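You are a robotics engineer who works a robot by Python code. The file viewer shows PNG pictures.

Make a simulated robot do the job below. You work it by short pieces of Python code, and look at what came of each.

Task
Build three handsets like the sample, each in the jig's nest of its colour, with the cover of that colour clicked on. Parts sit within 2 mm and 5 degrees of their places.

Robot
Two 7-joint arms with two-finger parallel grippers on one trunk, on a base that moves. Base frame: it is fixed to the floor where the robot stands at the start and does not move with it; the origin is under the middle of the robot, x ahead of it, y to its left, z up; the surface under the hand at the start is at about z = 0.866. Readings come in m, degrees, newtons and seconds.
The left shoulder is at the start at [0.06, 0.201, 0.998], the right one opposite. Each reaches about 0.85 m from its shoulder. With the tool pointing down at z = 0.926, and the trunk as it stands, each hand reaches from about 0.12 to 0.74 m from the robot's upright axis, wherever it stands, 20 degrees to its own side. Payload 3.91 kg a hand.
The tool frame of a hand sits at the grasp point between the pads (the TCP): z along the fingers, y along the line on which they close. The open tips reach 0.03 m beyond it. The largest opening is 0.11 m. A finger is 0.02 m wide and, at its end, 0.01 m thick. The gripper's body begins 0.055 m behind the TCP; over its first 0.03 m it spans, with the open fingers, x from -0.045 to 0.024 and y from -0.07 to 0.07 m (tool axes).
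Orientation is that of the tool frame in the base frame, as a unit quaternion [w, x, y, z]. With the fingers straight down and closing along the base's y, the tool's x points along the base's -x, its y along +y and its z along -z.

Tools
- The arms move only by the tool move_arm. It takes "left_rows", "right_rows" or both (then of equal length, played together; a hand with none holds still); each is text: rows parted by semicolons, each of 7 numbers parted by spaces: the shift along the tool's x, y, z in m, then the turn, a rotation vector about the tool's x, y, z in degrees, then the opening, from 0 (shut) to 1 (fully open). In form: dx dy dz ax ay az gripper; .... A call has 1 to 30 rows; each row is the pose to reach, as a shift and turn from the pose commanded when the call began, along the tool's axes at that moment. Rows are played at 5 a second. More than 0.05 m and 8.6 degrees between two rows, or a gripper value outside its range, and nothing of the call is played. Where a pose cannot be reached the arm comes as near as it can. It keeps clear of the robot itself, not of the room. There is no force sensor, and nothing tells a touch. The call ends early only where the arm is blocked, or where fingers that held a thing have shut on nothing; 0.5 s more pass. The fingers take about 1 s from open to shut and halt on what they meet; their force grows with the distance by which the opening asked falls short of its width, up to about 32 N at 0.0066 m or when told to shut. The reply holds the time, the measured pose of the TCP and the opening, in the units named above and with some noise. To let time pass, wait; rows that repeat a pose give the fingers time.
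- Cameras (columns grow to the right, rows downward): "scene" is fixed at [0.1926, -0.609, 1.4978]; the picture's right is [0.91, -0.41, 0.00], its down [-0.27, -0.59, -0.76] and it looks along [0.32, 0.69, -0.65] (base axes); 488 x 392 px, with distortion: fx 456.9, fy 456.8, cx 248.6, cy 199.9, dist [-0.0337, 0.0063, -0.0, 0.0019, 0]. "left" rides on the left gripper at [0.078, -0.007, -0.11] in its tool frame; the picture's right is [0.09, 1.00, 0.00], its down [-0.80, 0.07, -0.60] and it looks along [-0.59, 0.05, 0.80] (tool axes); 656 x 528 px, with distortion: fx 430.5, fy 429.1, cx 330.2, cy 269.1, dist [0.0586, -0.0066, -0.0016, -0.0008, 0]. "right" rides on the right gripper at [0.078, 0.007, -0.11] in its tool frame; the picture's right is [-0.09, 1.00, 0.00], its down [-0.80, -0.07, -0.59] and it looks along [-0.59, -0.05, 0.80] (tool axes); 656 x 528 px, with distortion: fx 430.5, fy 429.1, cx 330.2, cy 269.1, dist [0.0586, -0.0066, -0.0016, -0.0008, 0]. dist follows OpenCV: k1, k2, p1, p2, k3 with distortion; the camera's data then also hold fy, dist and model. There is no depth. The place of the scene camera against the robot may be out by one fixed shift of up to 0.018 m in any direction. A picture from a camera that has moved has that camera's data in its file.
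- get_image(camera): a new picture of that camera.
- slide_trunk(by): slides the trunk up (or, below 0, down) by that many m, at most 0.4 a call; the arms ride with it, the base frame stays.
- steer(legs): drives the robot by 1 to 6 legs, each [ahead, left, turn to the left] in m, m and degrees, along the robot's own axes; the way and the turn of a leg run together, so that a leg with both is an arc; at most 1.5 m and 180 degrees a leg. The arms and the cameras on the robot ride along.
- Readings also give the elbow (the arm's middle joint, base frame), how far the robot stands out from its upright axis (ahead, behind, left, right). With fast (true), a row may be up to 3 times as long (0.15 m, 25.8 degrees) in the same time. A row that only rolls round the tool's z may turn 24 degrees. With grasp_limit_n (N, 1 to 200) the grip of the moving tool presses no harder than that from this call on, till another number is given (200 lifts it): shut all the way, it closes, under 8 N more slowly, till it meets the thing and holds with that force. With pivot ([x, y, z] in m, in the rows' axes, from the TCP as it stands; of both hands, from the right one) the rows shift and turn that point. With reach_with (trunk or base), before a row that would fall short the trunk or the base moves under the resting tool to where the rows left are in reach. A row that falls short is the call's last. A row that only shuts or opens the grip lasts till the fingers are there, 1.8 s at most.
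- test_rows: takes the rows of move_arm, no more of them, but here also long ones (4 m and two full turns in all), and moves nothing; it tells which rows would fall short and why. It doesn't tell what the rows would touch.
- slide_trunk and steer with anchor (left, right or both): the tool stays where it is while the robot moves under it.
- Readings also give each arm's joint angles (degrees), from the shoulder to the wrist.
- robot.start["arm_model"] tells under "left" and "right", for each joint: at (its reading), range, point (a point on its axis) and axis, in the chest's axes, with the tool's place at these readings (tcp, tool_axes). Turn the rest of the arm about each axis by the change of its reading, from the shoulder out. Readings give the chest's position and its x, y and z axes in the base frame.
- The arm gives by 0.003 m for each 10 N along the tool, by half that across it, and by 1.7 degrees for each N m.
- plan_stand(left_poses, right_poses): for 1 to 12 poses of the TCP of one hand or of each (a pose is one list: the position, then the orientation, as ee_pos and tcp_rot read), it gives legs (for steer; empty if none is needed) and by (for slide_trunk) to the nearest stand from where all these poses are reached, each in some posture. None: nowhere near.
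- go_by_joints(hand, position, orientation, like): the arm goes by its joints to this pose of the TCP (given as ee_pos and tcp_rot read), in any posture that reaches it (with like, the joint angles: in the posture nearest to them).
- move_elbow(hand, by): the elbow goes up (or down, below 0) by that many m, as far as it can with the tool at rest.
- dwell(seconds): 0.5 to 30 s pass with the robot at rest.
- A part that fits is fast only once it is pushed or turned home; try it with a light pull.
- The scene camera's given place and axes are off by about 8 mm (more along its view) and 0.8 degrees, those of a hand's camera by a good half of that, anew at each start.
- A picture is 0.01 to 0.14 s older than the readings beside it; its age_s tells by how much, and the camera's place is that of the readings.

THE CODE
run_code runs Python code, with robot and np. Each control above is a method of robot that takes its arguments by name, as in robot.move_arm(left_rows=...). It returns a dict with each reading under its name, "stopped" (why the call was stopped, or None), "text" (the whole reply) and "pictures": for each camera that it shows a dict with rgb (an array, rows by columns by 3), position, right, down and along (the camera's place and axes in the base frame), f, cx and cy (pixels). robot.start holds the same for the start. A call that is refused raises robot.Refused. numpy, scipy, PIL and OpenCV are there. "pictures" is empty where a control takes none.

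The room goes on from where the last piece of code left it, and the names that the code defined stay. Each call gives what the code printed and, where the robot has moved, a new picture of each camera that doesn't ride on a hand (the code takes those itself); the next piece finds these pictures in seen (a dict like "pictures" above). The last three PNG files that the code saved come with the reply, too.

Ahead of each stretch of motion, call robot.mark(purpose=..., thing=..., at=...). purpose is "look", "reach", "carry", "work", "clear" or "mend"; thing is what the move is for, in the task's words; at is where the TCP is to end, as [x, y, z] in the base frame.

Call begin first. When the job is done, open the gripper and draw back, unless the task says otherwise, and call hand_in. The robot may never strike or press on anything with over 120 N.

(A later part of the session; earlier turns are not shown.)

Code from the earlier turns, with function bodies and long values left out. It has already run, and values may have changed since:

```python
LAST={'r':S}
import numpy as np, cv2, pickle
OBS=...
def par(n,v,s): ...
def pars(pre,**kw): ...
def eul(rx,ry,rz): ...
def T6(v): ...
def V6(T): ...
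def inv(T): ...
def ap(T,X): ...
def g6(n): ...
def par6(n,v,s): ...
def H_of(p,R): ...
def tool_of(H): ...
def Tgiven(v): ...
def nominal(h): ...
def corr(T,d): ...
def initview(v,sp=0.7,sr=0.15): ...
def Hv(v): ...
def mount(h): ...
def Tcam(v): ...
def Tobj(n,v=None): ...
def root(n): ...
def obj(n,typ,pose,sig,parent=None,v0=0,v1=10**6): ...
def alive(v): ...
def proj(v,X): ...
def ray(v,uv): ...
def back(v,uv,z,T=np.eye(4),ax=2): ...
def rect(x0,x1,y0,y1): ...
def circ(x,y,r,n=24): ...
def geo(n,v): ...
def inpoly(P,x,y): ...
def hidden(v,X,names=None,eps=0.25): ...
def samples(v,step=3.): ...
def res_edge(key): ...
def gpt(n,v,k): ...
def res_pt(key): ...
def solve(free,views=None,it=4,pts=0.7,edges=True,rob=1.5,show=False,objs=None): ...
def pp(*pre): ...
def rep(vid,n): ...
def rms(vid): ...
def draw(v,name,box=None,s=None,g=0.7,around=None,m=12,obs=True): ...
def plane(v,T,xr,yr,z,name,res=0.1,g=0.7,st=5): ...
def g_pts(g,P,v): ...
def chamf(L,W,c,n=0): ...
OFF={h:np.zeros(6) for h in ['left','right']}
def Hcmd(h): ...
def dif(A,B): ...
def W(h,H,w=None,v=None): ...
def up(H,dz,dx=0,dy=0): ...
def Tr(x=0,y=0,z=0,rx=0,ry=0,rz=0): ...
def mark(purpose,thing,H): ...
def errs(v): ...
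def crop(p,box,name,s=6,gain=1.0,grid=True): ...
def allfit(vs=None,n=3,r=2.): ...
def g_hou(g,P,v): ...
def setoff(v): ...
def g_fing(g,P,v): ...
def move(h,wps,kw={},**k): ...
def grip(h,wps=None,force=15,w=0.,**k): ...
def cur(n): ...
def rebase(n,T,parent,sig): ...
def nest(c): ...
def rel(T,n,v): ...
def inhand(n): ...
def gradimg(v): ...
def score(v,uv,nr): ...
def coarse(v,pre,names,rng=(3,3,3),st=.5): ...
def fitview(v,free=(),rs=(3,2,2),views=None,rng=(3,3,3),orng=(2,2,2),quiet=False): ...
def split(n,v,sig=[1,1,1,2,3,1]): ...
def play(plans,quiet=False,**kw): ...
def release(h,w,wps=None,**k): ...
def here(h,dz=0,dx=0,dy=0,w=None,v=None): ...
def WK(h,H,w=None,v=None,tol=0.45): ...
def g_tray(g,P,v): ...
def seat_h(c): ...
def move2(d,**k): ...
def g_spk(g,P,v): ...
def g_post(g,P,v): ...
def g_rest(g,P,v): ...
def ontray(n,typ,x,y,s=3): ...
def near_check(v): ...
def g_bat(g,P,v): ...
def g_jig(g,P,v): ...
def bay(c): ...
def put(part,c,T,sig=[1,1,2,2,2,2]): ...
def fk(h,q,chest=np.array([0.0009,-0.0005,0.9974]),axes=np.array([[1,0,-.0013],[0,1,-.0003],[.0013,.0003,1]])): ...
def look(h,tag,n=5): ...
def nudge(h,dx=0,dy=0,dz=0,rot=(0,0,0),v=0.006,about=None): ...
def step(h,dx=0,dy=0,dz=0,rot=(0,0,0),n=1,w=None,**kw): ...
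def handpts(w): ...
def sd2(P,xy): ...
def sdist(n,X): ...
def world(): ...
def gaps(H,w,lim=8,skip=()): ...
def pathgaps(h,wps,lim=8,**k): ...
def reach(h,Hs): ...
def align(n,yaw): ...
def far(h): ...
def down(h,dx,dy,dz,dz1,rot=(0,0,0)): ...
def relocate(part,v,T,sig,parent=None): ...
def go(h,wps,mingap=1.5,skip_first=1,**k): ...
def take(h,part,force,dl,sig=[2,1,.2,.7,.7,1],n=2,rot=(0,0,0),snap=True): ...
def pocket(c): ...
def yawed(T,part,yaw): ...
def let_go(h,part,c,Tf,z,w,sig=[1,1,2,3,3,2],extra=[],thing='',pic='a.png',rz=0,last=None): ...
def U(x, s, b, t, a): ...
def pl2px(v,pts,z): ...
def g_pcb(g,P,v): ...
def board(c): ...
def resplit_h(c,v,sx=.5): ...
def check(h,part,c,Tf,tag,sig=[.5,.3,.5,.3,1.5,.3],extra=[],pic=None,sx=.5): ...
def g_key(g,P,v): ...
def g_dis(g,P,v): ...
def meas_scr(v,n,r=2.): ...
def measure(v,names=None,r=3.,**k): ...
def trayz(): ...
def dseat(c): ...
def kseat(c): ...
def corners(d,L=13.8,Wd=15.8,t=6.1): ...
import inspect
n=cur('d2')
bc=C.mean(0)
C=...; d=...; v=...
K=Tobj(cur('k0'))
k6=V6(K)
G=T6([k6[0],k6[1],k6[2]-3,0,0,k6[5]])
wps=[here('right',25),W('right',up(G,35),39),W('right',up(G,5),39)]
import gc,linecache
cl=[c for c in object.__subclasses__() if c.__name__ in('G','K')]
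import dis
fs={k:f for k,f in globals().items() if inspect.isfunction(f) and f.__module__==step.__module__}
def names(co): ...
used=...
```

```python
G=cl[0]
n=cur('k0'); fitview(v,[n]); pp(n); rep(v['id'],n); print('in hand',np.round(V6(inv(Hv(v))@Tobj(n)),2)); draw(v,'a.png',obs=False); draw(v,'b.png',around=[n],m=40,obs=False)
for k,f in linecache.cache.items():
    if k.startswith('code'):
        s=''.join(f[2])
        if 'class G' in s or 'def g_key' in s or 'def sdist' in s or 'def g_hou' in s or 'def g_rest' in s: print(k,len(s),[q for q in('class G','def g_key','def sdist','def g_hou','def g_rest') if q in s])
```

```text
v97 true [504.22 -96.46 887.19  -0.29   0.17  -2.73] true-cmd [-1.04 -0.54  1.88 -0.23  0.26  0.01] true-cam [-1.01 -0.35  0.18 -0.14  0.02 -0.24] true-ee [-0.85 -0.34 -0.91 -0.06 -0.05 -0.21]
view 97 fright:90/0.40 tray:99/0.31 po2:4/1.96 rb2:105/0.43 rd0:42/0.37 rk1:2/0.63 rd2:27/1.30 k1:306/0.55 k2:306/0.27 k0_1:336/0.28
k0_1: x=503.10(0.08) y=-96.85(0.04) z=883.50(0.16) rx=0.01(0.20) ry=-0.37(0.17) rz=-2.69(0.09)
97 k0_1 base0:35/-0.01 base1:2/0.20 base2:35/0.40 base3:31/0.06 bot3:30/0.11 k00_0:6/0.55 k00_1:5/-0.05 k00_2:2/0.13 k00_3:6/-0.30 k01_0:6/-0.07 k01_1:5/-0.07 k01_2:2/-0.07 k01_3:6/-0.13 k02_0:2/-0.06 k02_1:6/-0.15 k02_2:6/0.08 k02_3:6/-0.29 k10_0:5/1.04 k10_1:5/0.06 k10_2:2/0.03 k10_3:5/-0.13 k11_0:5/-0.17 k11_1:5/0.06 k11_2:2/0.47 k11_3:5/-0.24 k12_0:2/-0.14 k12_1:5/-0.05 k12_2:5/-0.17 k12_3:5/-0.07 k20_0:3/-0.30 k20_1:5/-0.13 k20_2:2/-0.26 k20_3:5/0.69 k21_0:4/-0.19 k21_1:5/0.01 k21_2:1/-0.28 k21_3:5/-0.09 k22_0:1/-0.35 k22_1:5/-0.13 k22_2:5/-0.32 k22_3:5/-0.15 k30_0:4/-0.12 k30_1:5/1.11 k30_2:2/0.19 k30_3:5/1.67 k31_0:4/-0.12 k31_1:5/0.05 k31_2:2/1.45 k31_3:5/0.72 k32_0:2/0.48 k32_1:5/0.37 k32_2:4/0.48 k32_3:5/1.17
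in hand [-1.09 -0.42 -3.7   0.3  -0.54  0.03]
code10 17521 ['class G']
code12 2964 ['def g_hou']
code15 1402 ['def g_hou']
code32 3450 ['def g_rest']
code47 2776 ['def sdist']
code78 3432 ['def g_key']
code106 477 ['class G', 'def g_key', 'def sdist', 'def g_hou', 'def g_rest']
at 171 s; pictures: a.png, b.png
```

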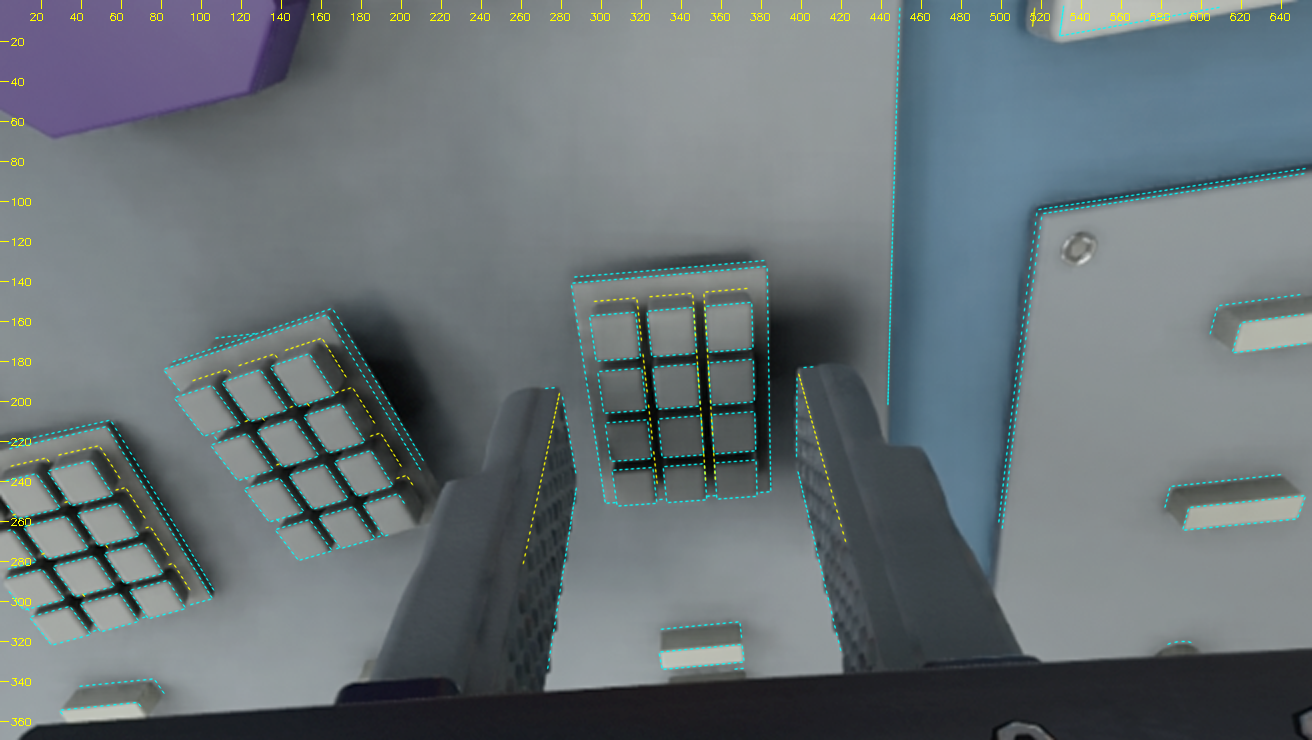

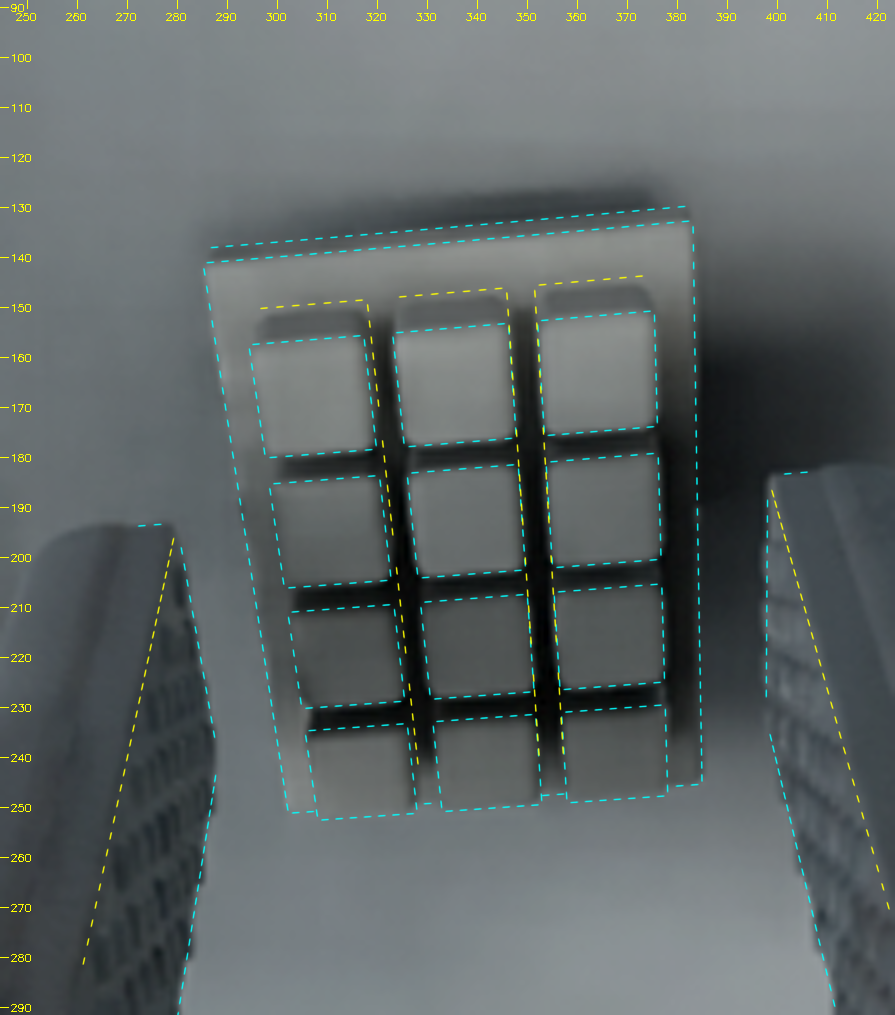

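```python
v=take('right','k0',10,[-1,-.4,-6.0],sig=[1,.5,.5,1,2,1]); draw(v,'a.png',around=[cur('k0')],m=40,obs=False)
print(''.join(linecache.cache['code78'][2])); s=''.join(linecache.cache['code10'][2]); i=s.index('class G'); print(s[i-900:i+9000])
```

```text
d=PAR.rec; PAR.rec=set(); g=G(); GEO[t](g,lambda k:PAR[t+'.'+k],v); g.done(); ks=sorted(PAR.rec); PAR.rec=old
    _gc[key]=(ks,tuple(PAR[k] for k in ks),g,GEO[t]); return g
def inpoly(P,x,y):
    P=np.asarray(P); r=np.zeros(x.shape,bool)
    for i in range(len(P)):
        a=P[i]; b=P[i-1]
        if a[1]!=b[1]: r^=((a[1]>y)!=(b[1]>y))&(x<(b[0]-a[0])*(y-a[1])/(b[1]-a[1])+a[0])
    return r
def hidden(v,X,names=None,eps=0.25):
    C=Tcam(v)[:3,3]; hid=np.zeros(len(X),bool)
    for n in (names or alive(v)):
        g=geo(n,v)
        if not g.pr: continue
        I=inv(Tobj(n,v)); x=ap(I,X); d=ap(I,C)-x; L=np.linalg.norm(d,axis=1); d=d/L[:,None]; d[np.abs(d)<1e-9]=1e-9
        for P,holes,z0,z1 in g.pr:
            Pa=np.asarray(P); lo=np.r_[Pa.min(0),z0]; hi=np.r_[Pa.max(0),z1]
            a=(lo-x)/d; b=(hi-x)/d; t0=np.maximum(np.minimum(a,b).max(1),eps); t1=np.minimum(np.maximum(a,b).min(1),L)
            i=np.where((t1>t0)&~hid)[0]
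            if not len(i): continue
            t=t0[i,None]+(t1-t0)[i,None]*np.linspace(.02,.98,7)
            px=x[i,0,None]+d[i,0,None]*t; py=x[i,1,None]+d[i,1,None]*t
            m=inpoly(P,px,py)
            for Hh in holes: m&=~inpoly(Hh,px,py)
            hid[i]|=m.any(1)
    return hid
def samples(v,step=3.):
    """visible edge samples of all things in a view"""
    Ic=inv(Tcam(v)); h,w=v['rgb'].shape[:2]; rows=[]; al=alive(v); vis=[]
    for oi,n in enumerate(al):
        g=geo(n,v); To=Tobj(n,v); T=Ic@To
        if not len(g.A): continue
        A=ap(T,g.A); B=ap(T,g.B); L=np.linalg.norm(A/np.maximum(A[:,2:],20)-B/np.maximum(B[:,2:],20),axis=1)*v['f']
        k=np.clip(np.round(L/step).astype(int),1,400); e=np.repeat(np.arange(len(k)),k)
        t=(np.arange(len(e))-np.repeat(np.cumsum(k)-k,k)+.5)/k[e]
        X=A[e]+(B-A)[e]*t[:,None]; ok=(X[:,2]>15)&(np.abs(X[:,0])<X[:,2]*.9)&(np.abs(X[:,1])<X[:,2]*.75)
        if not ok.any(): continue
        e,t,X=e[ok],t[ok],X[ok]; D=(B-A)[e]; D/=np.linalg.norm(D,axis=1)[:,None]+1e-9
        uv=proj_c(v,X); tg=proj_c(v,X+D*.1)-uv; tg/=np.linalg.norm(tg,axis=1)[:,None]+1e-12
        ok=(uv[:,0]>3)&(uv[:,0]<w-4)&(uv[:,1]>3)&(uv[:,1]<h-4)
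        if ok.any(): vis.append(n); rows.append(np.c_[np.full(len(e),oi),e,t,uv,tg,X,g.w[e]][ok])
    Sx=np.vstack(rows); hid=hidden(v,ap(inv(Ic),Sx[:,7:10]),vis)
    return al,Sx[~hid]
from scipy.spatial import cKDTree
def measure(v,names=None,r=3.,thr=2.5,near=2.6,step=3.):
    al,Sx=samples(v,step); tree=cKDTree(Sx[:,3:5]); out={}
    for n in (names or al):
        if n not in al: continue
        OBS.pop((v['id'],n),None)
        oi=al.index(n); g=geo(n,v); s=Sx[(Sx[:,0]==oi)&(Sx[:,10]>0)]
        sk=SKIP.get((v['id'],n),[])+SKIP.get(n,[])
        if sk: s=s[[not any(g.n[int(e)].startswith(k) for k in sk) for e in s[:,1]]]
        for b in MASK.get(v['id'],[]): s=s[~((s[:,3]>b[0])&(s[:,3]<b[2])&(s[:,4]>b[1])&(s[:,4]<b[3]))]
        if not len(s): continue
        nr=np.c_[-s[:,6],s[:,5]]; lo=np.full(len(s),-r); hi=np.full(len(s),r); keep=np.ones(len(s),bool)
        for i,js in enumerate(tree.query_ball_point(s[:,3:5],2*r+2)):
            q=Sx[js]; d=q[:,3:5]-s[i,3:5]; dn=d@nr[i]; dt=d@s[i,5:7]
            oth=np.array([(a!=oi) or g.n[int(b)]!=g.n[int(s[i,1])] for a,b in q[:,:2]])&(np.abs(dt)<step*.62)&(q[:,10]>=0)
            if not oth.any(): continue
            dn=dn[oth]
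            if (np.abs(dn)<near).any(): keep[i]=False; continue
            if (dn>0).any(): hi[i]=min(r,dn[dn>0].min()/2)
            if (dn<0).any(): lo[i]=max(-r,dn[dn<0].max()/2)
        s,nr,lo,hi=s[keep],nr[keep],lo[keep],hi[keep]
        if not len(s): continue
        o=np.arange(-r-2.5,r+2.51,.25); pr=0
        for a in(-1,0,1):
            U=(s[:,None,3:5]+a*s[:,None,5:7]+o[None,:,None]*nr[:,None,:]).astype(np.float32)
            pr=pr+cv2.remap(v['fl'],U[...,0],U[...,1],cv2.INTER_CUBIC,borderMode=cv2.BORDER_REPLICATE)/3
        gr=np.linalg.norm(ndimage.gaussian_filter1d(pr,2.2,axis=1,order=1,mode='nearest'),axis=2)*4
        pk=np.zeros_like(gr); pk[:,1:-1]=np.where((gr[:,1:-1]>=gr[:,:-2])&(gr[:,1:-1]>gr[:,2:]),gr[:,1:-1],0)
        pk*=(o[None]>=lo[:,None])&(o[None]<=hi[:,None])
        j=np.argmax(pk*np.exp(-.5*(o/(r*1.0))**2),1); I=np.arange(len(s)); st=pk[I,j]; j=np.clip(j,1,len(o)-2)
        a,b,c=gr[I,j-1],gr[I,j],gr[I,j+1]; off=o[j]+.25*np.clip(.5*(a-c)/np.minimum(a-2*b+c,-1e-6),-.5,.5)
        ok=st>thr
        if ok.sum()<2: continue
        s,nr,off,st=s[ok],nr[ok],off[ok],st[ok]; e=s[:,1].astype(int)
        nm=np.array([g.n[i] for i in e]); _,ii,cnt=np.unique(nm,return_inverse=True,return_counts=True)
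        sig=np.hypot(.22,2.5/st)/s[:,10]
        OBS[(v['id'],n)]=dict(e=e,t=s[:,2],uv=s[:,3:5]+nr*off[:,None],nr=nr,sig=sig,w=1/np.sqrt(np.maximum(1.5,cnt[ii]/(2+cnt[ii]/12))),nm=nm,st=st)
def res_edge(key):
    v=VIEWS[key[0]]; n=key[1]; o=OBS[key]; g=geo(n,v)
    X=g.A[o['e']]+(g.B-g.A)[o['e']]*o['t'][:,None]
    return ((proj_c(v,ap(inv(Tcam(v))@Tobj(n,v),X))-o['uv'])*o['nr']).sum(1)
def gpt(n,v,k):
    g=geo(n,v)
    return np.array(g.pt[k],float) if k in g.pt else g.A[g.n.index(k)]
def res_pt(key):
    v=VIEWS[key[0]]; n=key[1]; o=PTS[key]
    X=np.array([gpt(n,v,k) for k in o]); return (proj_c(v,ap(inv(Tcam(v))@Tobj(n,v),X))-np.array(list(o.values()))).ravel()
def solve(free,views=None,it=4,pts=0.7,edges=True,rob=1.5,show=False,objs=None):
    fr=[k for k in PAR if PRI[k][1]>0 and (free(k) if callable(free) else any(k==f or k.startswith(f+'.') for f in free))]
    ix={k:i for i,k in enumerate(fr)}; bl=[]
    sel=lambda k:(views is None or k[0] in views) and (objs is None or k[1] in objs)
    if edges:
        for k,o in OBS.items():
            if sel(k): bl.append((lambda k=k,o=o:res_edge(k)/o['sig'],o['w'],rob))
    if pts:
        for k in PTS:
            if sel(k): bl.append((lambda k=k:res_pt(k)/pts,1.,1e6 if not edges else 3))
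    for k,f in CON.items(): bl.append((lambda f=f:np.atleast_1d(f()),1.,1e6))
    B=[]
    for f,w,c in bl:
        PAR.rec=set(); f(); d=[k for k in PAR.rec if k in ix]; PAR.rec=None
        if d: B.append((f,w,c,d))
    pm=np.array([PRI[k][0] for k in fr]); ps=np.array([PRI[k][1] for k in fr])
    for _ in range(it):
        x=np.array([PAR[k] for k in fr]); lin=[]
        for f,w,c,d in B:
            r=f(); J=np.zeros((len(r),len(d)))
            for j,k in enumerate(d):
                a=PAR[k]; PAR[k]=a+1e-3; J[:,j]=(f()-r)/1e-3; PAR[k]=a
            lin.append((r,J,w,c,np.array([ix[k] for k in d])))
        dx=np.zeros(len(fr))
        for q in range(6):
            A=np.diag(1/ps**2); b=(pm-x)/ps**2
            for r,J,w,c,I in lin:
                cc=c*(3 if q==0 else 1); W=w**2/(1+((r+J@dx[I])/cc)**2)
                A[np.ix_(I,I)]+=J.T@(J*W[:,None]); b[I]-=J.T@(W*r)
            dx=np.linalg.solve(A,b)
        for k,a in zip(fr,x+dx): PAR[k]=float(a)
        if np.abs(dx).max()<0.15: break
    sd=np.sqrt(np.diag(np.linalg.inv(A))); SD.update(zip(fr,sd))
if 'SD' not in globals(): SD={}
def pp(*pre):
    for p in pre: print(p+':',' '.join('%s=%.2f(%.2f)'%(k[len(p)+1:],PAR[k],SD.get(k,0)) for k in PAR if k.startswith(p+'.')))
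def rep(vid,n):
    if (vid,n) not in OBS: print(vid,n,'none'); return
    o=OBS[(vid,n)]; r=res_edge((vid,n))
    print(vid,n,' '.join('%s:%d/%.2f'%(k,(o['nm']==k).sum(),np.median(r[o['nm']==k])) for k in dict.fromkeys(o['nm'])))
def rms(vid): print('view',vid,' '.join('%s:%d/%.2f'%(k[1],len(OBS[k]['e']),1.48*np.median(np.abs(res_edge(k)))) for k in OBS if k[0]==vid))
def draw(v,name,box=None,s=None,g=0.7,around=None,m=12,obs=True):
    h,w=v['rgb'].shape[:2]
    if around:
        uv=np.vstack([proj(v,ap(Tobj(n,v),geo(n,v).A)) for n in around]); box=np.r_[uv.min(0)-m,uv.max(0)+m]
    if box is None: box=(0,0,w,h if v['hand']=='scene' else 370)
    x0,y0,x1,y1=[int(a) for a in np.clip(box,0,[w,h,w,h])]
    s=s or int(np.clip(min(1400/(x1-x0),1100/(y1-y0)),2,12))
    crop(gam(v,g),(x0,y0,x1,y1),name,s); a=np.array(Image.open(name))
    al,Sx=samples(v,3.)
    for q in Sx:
at 173 s; pictures: scene, a.png
```

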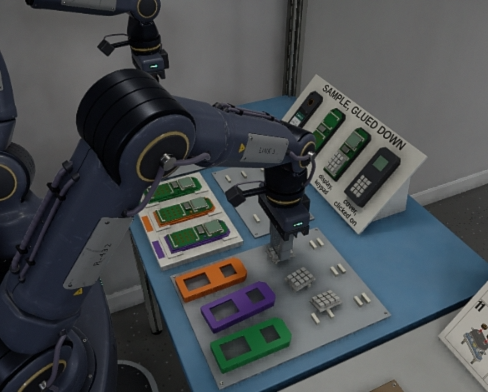

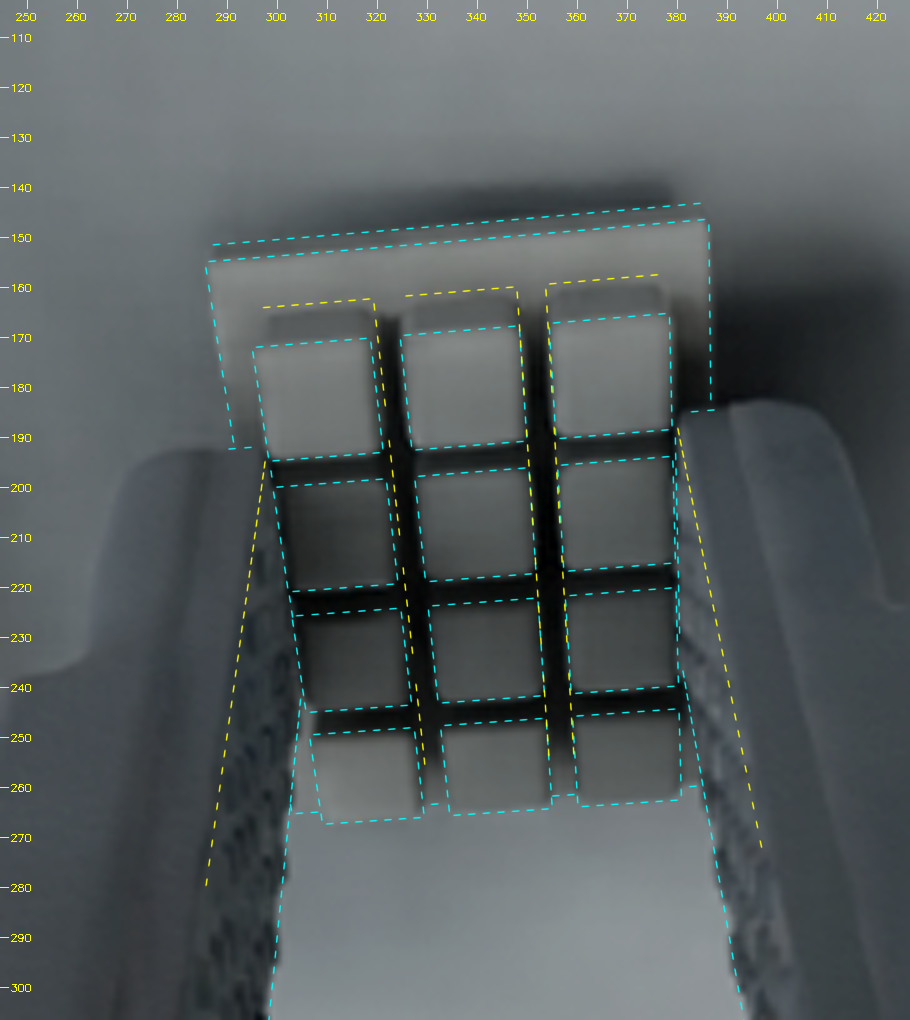

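```python
pp(cur('k0'),'key','pcb'); print(LAST['r']['right_grip_width']); errs(v)
i=s.index('class G'); print(s[i:i+1500])
```

```text
k0_2: x=1.16(0.09) y=-0.04(0.02) z=3.14(0.18) rx=0.28(0.31) ry=-0.52(0.20) rz=0.05(0.12)
key: L=22.82(0.02) W=16.85(0.02) h=6.69(0.03) t=3.07(0.05) dx=10.15(0.01) dy=9.74(0.01) a=4.09(0.01) b=3.90(0.01)
pcb: L=57.63(0.05) W=21.43(0.01) c=7.98(0.02) H=1.68(0.07) hx1=51.70(0.07) hy1=12.00(0.04) hx2=7.73(0.05) hy2=-16.99(0.02) hr=2.35(0.02) px=-29.16(0.04) pdx=10.19(0.00) pdy=9.79(0.01) pr=3.04(0.00) pz=0.04(0.02) kx=-29.17(0.04) ka=23.40(0.01) kb=17.41(0.01) dx=30.78(0.04) da=14.42(0.01) db=16.42(0.01) t=1.73(0.01) arm=4.96(0.02) h=2.25(0.01) c0=-0.19(0.04) c1=10.83(0.05) cb=9.95(0.01) ch=5.60(0.03) cy=2.03(0.01)
0.027
v98 true [502.52 -97.73 880.63  -0.32   0.02  -2.7 ] true-cmd [-1.71 -1.43  1.31 -0.27  0.11  0.04] true-cam [-0.58 -0.52  1.33 -0.15 -0.07 -0.27] true-ee [-0.22  0.74 -0.87  0.02 -0.09 -0.18]
    for n in (names or
at 173 s; pictures: none, as the robot has not moved
```

```python
def kc(d): return corners(d,22.8,16.85,9.8)
OFF['right']=np.array([-1.4,-.7,.7,-.1,.1,0.05])
Ht=kseat('G')@Tr(0,0,14.5)@inv(inhand('k0')); print(V6(Ht),gaps(Ht,27),gaps(up(Ht,-4.7),33))
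wps=[here('right',40),W('right',up(Ht,24)),W('right',Ht)]
mark('carry','keypad',Ht); go('right',wps,skip_first=2)
v,d=check('right','k0','G',kseat,'k0 over G',sig=[.5,.3,.4,.4,2,.3],extra=['c2'],sx=.3,pic='a.png'); C=kc(d); print(gaps(Hv(v),27)); draw(v,'b.png',obs=False)
```

```text
[347.618  169.2056 895.2326  -0.2756   0.5138  -0.1144] {} {'b0_11': 7.5, 'hG_16': 7.0, 'c2_8': 5.0}
path 15 {}
right rows 15 t 176.9 cmd [0.3492 0.17   0.9245] err mm [-1.84 -1.3  -1.23] deg [-0.05  0.04 -0.07] w 0.027 stopped None
   q [-54.1, 50.8, -0.6, 83.1, -12.4, 63.3, 61.2] elbow [0.2135, -0.0756, 1.272] chest [0.0014, 0.0012, 0.9974]
view 99 right k0 over G
v99 true [348.3  168.25 893.5   -0.28   0.44  -0.33] true-cmd [-0.71 -1.66 -1.03 -0.11  0.03 -0.17] true-cam [-0.09 -0.23 -0.46 -0.01  0.16 -0.14] true-ee [ 1.15 -0.33  0.2  -0.05 -0.02 -0.1 ]
view 99 fright:45/0.71 jig:249/0.27 tray:14/0.16 hO_17:228/0.96 c1_10:449/0.19 hP_17:159/0.47 c0_9:100/0.70 k0_3:277/0.20 hG_17:110/0.28 c2_9:132/0.19 d1_5:39/0.21 d0_6:28/0.19 d2_6:23/0.59
k0_3: x=0.98(0.09) y=-0.01(0.03) z=3.53(0.17) rx=0.51(0.24) ry=-0.47(0.20) rz=0.12(0.11)
hG_17: x=0.25(0.06) y=79.43(0.07) z=8.12(0.03) rx=0.00(0.05) ry=0.00(0.05) rz=-0.14(0.09)
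c2_9: x=-0.08(0.05) y=79.11(0.05) z=10.11(0.05) rx=0.01(0.05) ry=0.04(0.05) rz=0.01(0.06)
99 hG_17 top4:5/1.03 top5:35/-0.08 topb5:12/0.08 fl0:10/-0.06 fl4:5/-0.13 fl6:43/0.20
==> part in target frame [ 0.47 -0.91 13.15  0.22 -0.03 -0.16]  tips over housing 11.63
bottom centre [ 0.4762 -0.8714  3.3491] corner heights FL FR NL NR [3.43 3.3  3.4  3.27]
{'c2_9': 7.9}
at 177 s; pictures: scene, a.png, b.png
```

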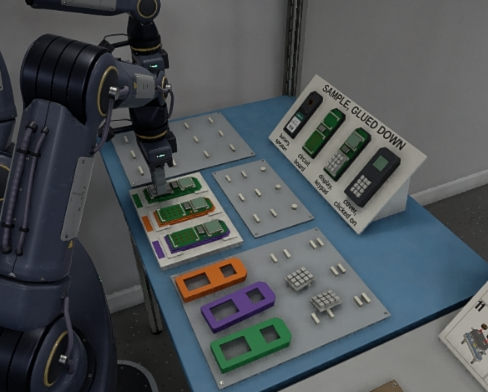

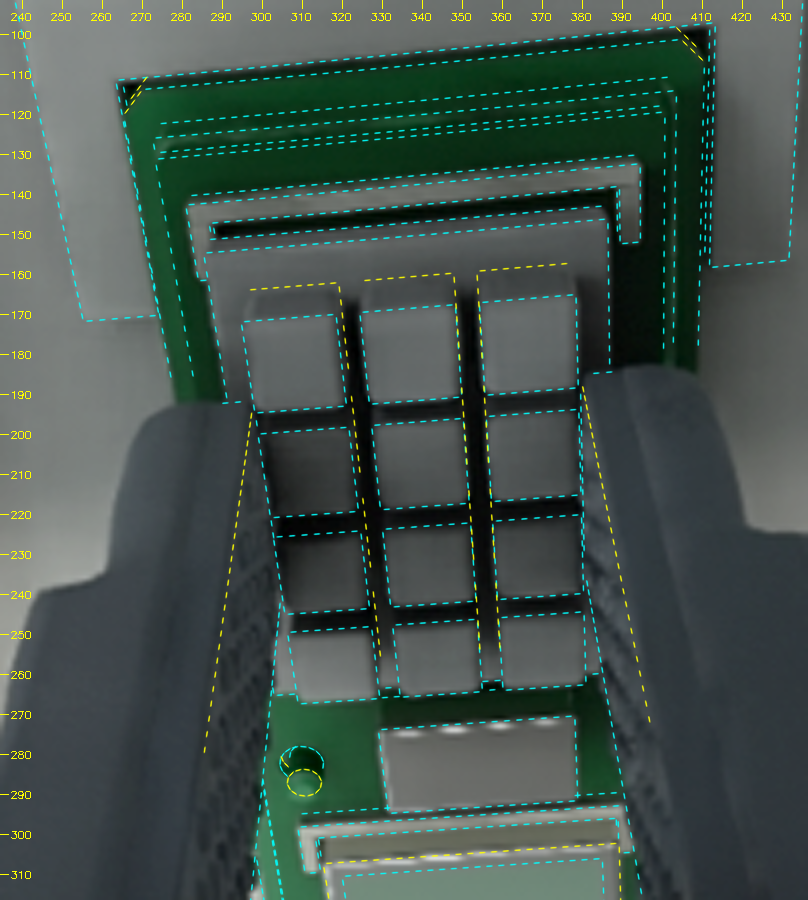

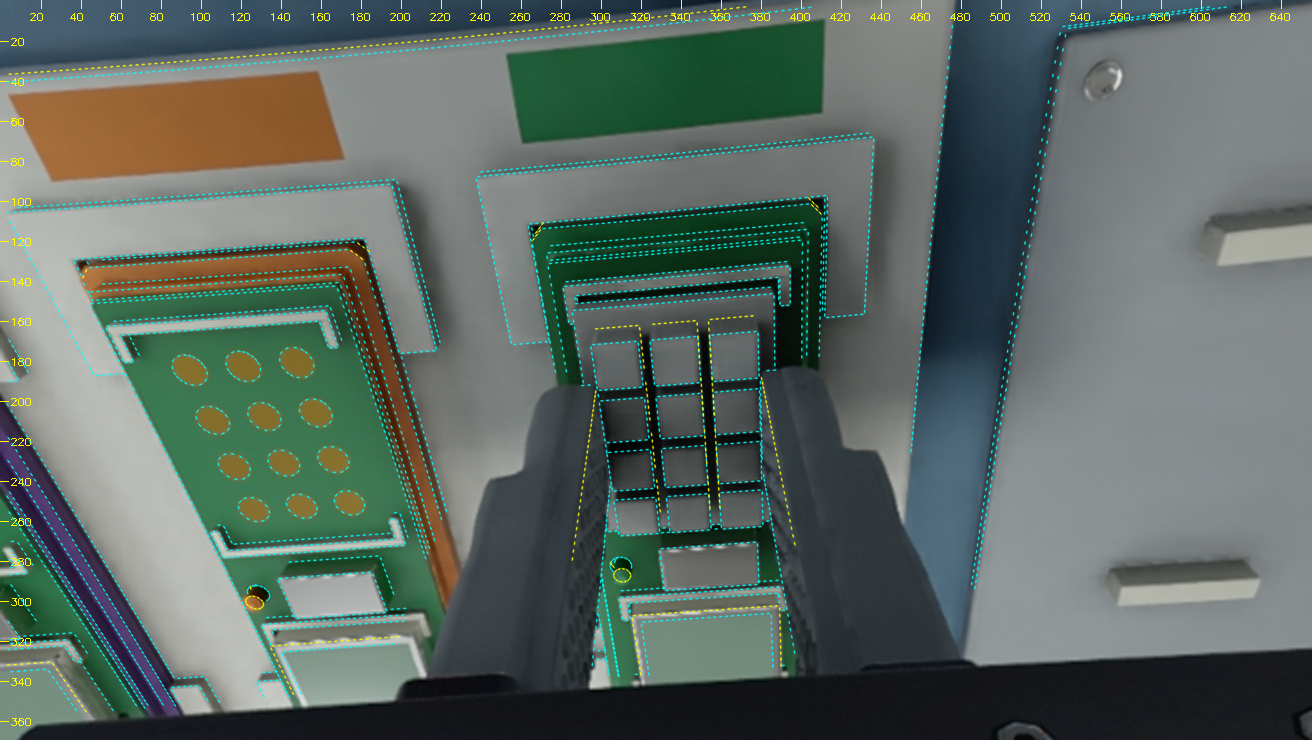

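```python
down('right',-.35,.8,-2.2,-.3,rot=(0,0,.12))
v,d=check('right','k0','G',kseat,'k0 lower',sig=[.3,.3,.2,.4,1,.3],extra=['c2'],sx=.3,pic='a.png'); C=kc(d)
```

```text
right rows 2 t 177.7 cmd [0.3489 0.1708 0.9223] err mm [-1.38 -2.3   1.07] deg [-0.05  0.04 -0.19] w 0.027 stopped None
   q [-54.3, 50.9, -0.6, 83.0, -12.4, 63.2, 61.4] elbow [0.2153, -0.0755, 1.2713] chest [0.0014, 0.0012, 0.9974]
view 100 right k0 lower
v100 true [347.38 169.64 893.04  -0.27   0.43  -0.3 ] true-cmd [-1.28 -1.07  0.7  -0.09  0.01 -0.26] true-cam [ 0.86 -0.88  0.14 -0.07  0.04 -0.16] true-ee [ 0.12  1.26 -0.36 -0.04 -0.03 -0.07]
view 100 fright:41/0.89 jig:236/0.33 tray:13/0.23 hO_17:237/0.91 c1_10:447/0.19 hP_17:153/0.46 c0_9:90/0.69 k0_4:233/0.22 hG_18:122/0.28 c2_10:103/0.16 d1_5:36/0.28 d0_6:28/0.30 d2_6:20/0.48
k0_4: x=0.94(0.08) y=-0.01(0.03) z=3.62(0.14) rx=0.67(0.25) ry=-0.58(0.22) rz=0.18(0.11)
hG_18: x=0.25(0.06) y=79.44(0.08) z=8.12(0.03) rx=-0.00(0.05) ry=0.00(0.05) rz=-0.18(0.10)
c2_10: x=-0.10(0.07) y=79.11(0.04) z=10.10(0.05) rx=0.01(0.05) ry=0.04(0.05) rz=0.02(0.06)
100 hG_18 top4:15/-0.15 top5:38/-0.16 topb5:15/0.08 fl0:7/-0.07 fl4:4/0.03 fl6:43/0.15
==> part in target frame [-0.46  0.49 12.78  0.4  -0.15 -0.08]  tips over housing 11.17
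bottom centre [-0.4378  0.5598  2.9808] corner heights FL FR NL NR [3.16 2.92 3.04 2.8 ]
at 178 s; pictures: scene, a.png
```

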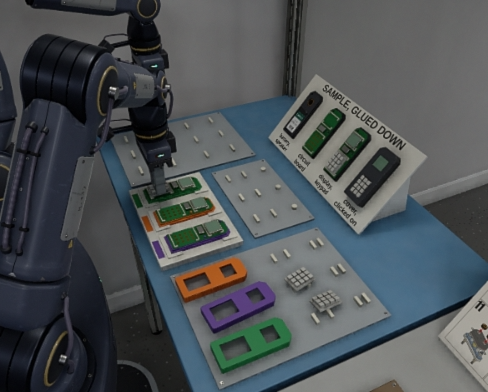

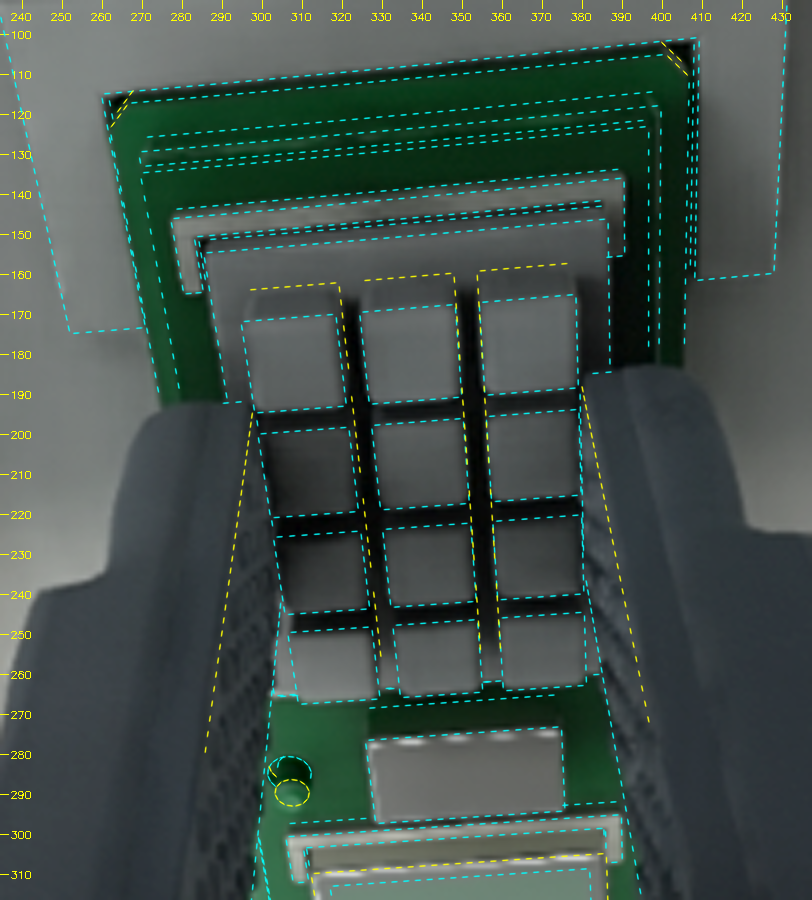

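```python
down('right',.3,-.4,-1.8,-.3)
v,d=check('right','k0','G',kseat,'k0 lower2',sig=[.3,.3,.2,.4,1,.3],extra=['c2'],sx=.3,pic='a.png'); C=kc(d)
```

```text
right rows 2 t 178.4 cmd [0.3492 0.1704 0.9205] err mm [-1.18 -0.6   2.07] deg [-0.05  0.04 -0.19] w 0.027 stopped None
   q [-54.2, 51.0, -0.6, 83.3, -12.4, 62.8, 61.3] elbow [0.2151, -0.0732, 1.2722] chest [0.0014, 0.0012, 0.9974]
view 101 right k0 lower2
v101 true [347.62 168.81 891.07  -0.21   0.41  -0.3 ] true-cmd [-1.34 -1.49  0.54 -0.04  0.   -0.25] true-cam [-0.   -0.11  0.02 -0.01  0.07 -0.15] true-ee [-0.14 -0.87 -1.53  0.02 -0.04 -0.07]
view 101 fright:40/0.73 jig:235/0.34 tray:17/0.30 hO_17:234/0.91 c1_10:446/0.20 hP_17:153/0.39 c0_9:84/0.80 k0_5:240/0.26 hG_19:128/0.24 c2_11:144/0.21 d1_5:34/0.39 d0_6:26/0.14 d2_6:17/0.54
k0_5: x=0.92(0.08) y=0.00(0.02) z=3.65(0.14) rx=0.68(0.24) ry=-0.46(0.19) rz=0.19(0.11)
hG_19: x=0.24(0.05) y=79.54(0.08) z=8.12(0.03) rx=-0.00(0.05) ry=0.00(0.05) rz=-0.18(0.09)
c2_11: x=-0.17(0.06) y=79.00(0.04) z=10.11(0.05) rx=0.01(0.05) ry=0.04(0.05) rz=0.00(0.06)
101 hG_19 top4:15/-0.09 top5:42/-0.10 topb5:18/0.05 fl0:6/-0.34 fl4:3/-0.03 fl6:44/0.14
==> part in target frame [-0.17 -0.22 10.84  0.47 -0.05 -0.04]  tips over housing 9.20
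bottom centre [-0.1637 -0.1427  1.0431] corner heights FL FR NL NR [1.2  0.93 1.16 0.89]
at 178 s; pictures: scene, a.png
```

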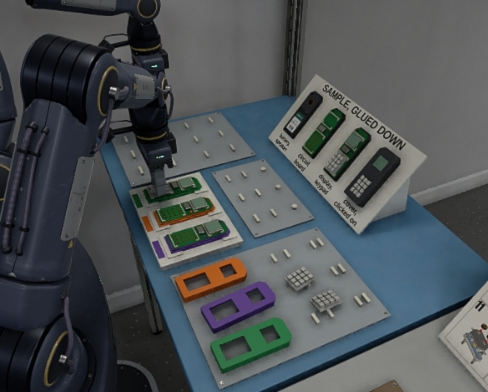

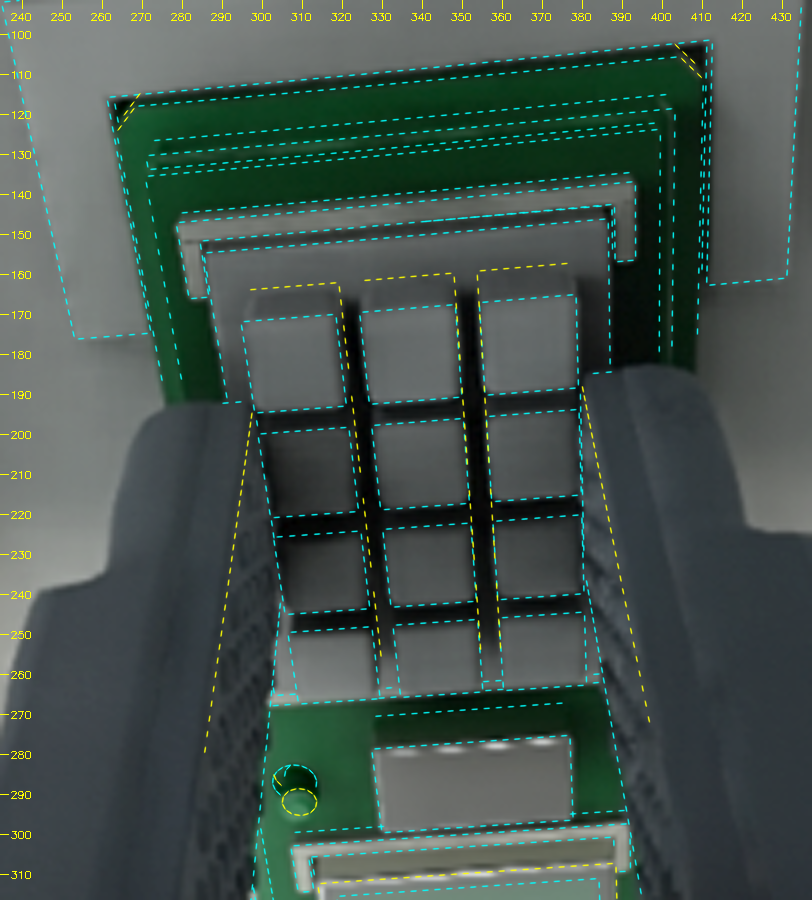

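```python
v,d=let_go('right','k0','G',kseat,9.8,36,[1,1,1,2,2,2],['c2'],'keypad',last=(0,0,-.6)); C=kc(d)
```

```text
right rows 2 t 179.2 cmd [0.3492 0.1704 0.9199] err mm [-2.38 -1.8   0.07] deg [-0.05  0.04 -0.19] w 0.0361 stopped None
   q [-54.2, 50.9, -0.6, 83.6, -12.4, 62.7, 61.4] elbow [0.2134, -0.0719, 1.2715] chest [0.0014, 0.0012, 0.9973]
view 102 right released k0
v102 true [346.59 168.12 890.17  -0.28   0.44  -0.28] true-cmd [-2.38 -2.19  0.23 -0.1   0.03 -0.24] true-cam [ 0.29 -0.83 -0.78 -0.02  0.08 -0.11] true-ee [ 0.03 -0.36  0.16 -0.05 -0.01 -0.05]
view 102 fright:65/0.63 jig:211/0.42 tray:17/0.19 hO_17:204/1.00 c1_10:422/0.19 hP_17:152/0.43 c0_9:89/0.77 k0_6:307/0.27 hG_20:107/0.23 c2_12:178/0.15 d1_5:32/0.35 d0_6:16/0.21 d2_6:16/0.43
==> released part in target frame [-0.24 -0.37 10.57 -0.17 -0.92 -0.31]
102 k0_6 base0:30/0.00 base2:29/-0.65 base3:25/-0.05 k00_0:6/0.09 k00_1:6/-0.12 k00_2:2/-0.20 k00_3:6/-0.34 k01_0:6/-0.16 k01_1:6/-0.13 k01_2:6/-0.38 k01_3:6/-0.12 k02_0:2/-0.04 k02_1:6/-0.09 k02_2:6/0.01 k02_3:6/-0.08 k10_0:5/0.54 k10_1:5/0.03 k10_2:2/-0.68 k10_3:6/-0.06 k11_0:5/-0.11 k11_1:5/-0.15 k11_2:5/0.13 k11_3:6/-0.08 k12_0:2/-0.27 k12_1:5/0.12 k12_2:5/0.37 k12_3:6/-0.04 k20_0:5/0.98 k20_1:5/0.12 k20_2:1/0.54 k20_3:5/0.77 k21_0:5/0.03 k21_1:5/0.16 k21_2:5/-0.14 k21_3:5/0.15 k22_0:1/-0.10 k22_1:5/0.16 k22_2:5/-0.37 k22_3:5/0.14 k30_0:4/-0.10 k30_1:5/0.01 k30_2:2/1.36 k30_3:5/0.59 k31_0:4/0.39 k31_1:5/0.31 k31_2:4/1.28 k31_3:5/0.46 k32_0:2/0.01 k32_1:5/0.13 k32_2:4/1.13 k32_3:5/1.41
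bottom centre [-0.0832 -0.4005  0.7717] corner heights FL FR NL NR [1.09 1.19 0.36 0.46]
at 179 s; pictures: scene, a.png
```

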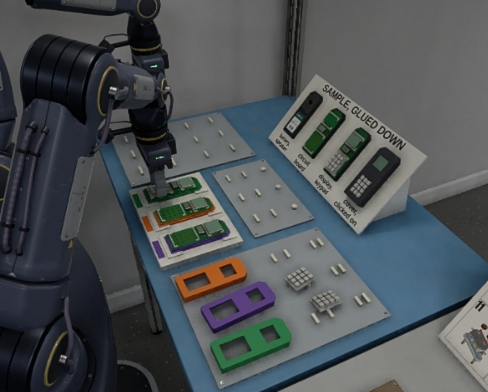

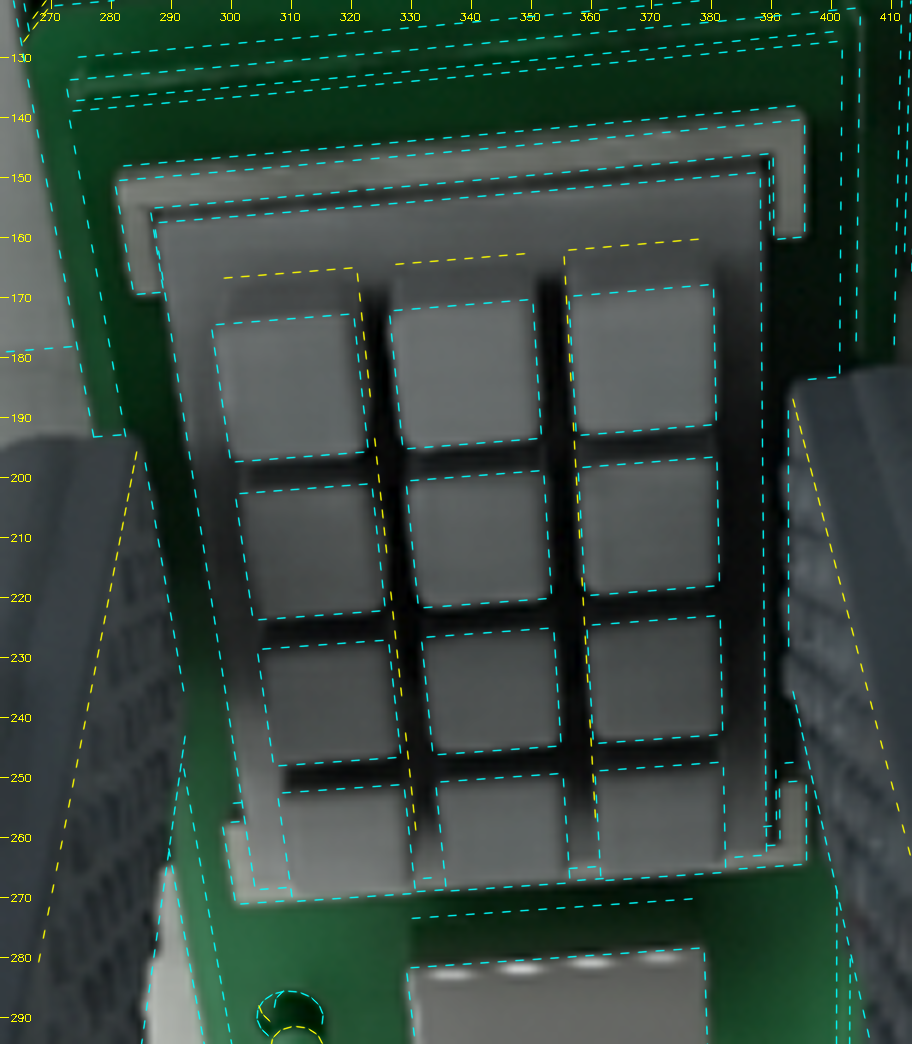

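```python
def fetch_key(k,wps0=None):
    OFF['right']=np.array([-1.5,-.9,1.0,-.15,.15,0])
    Hg=Tobj(cur(k))@Tr(0,0,-3); print(V6(Hg),gaps(Hg,39),gaps(Hg,27.3))
    wps=[here('right',25),W('right',Hg@Tr(0,0,38),39),W('right',Hg@Tr(0,0,5.5),39)]
    mark('reach','keypad',Hg); go('right',wps,w=42,v=.19)
    v=look('right','over '+k); n=split(k,v,[1,1,.3,.3,.3,2]); fitview(v,[n]); pp(n); t=V6(inv(Hv(v))@Tobj(n)); print('in hand',np.round(t,2)); draw(v,'b.png',obs=False)
    o=OBS[(v['id'],n)]; assert len(o['e'])>200 and 1.48*np.median(np.abs(res_edge((v['id'],n))))<.4 and np.abs(t[:2]).max()<2.5 and abs(t[5])<2
    v=take('right',k,10,[t[0]*.7,t[1]*.7,t[2]-3.0],sig=[1,.5,.5,1,2,1]); draw(v,'a.png',around=[cur(k)],m=40,obs=False); return v
v=fetch_key('k1')
```

```text
[ 505.4496 -168.5373  880.1252    0.1111    0.1313   11.0542] {'rk1': 5.9, 'k1': 3.4} {'rk1': 5.8, 'k1': 0.0}
path 16 {'k0_6': (4.7, 0), 'k1': (5.9, 15)}
right rows 16 t 182.9 cmd [ 0.507  -0.1678  0.9146] err mm [-1.16  0.37 -0.22] deg [-0.13  0.12  0.08] w 0.0391 stopped None
   q [-13.8, 34.6, -6.5, 89.6, -18.5, 60.2, 7.1] elbow [0.2478, -0.2535, 1.2757] chest [0.0017, 0.0003, 0.9974]
view 103 right over k1
v103 true [ 504.99 -168.62  883.52    0.1     0.13   11.11] true-cmd [-1.98 -0.98 -1.1  -0.16  0.15  0.06] true-cam [-1.09 -1.25  0.81 -0.02  0.15 -0.06] true-ee [-0.75 -1.28 -0.88 -0.03  0.03 -0.03]
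view 103 fright:89/0.38 tray:247/0.18 rk0:110/0.31 rd1:46/0.28 rk1:8/0.59 rd2:83/0.26 rk2:101/0.25 k2:261/0.36 k1_1:348/0.28
k1_1: x=505.09(0.08) y=-168.56(0.04) z=883.68(0.15) rx=0.18(0.18) ry=-0.36(0.16) rz=11.22(0.09)
in hand [ 0.11  0.04  0.16  0.08 -0.49  0.11]
right rows 3 t 184.9 cmd [ 0.507  -0.1677  0.9118] err mm [-2.63 -0.98 -0.18] deg [0.1  0.15 0.2 ] w 0.027 stopped None
   q [-13.5, 34.8, -6.5, 89.8, -18.4, 59.8, 6.8] elbow [0.2452, -0.2536, 1.2763] chest [0.0016, 0.0002, 0.9974]
view 104 right held k1
expected in hand [ 0.47  0.    2.21 -0.16 -0.45  0.  ]
v104 true [ 504.68 -168.98  881.46    0.34    0.1    11.17] true-cmd [-2.34 -1.39 -0.32  0.08  0.16  0.11] true-cam [-1.38 -1.09  0.09  0.04  0.04 -0.09] true-ee [ 0.36 -0.46 -0.14 -0.01  0.01 -0.08]
view 104 fright:53/0.73 tray:231/0.33 rk0:116/0.28 rd1:24/0.35 rk1:9/0.40 rd2:79/0.39 rk2:99/0.37 k2:301/0.32 k1_2:272/0.29
k1_2: x=0.60(0.10) y=-0.01(0.02) z=2.61(0.18) rx=0.48(0.30) ry=-0.78(0.21) rz=0.37(0.11)
at 185 s; pictures: scene, b.png, a.png
```

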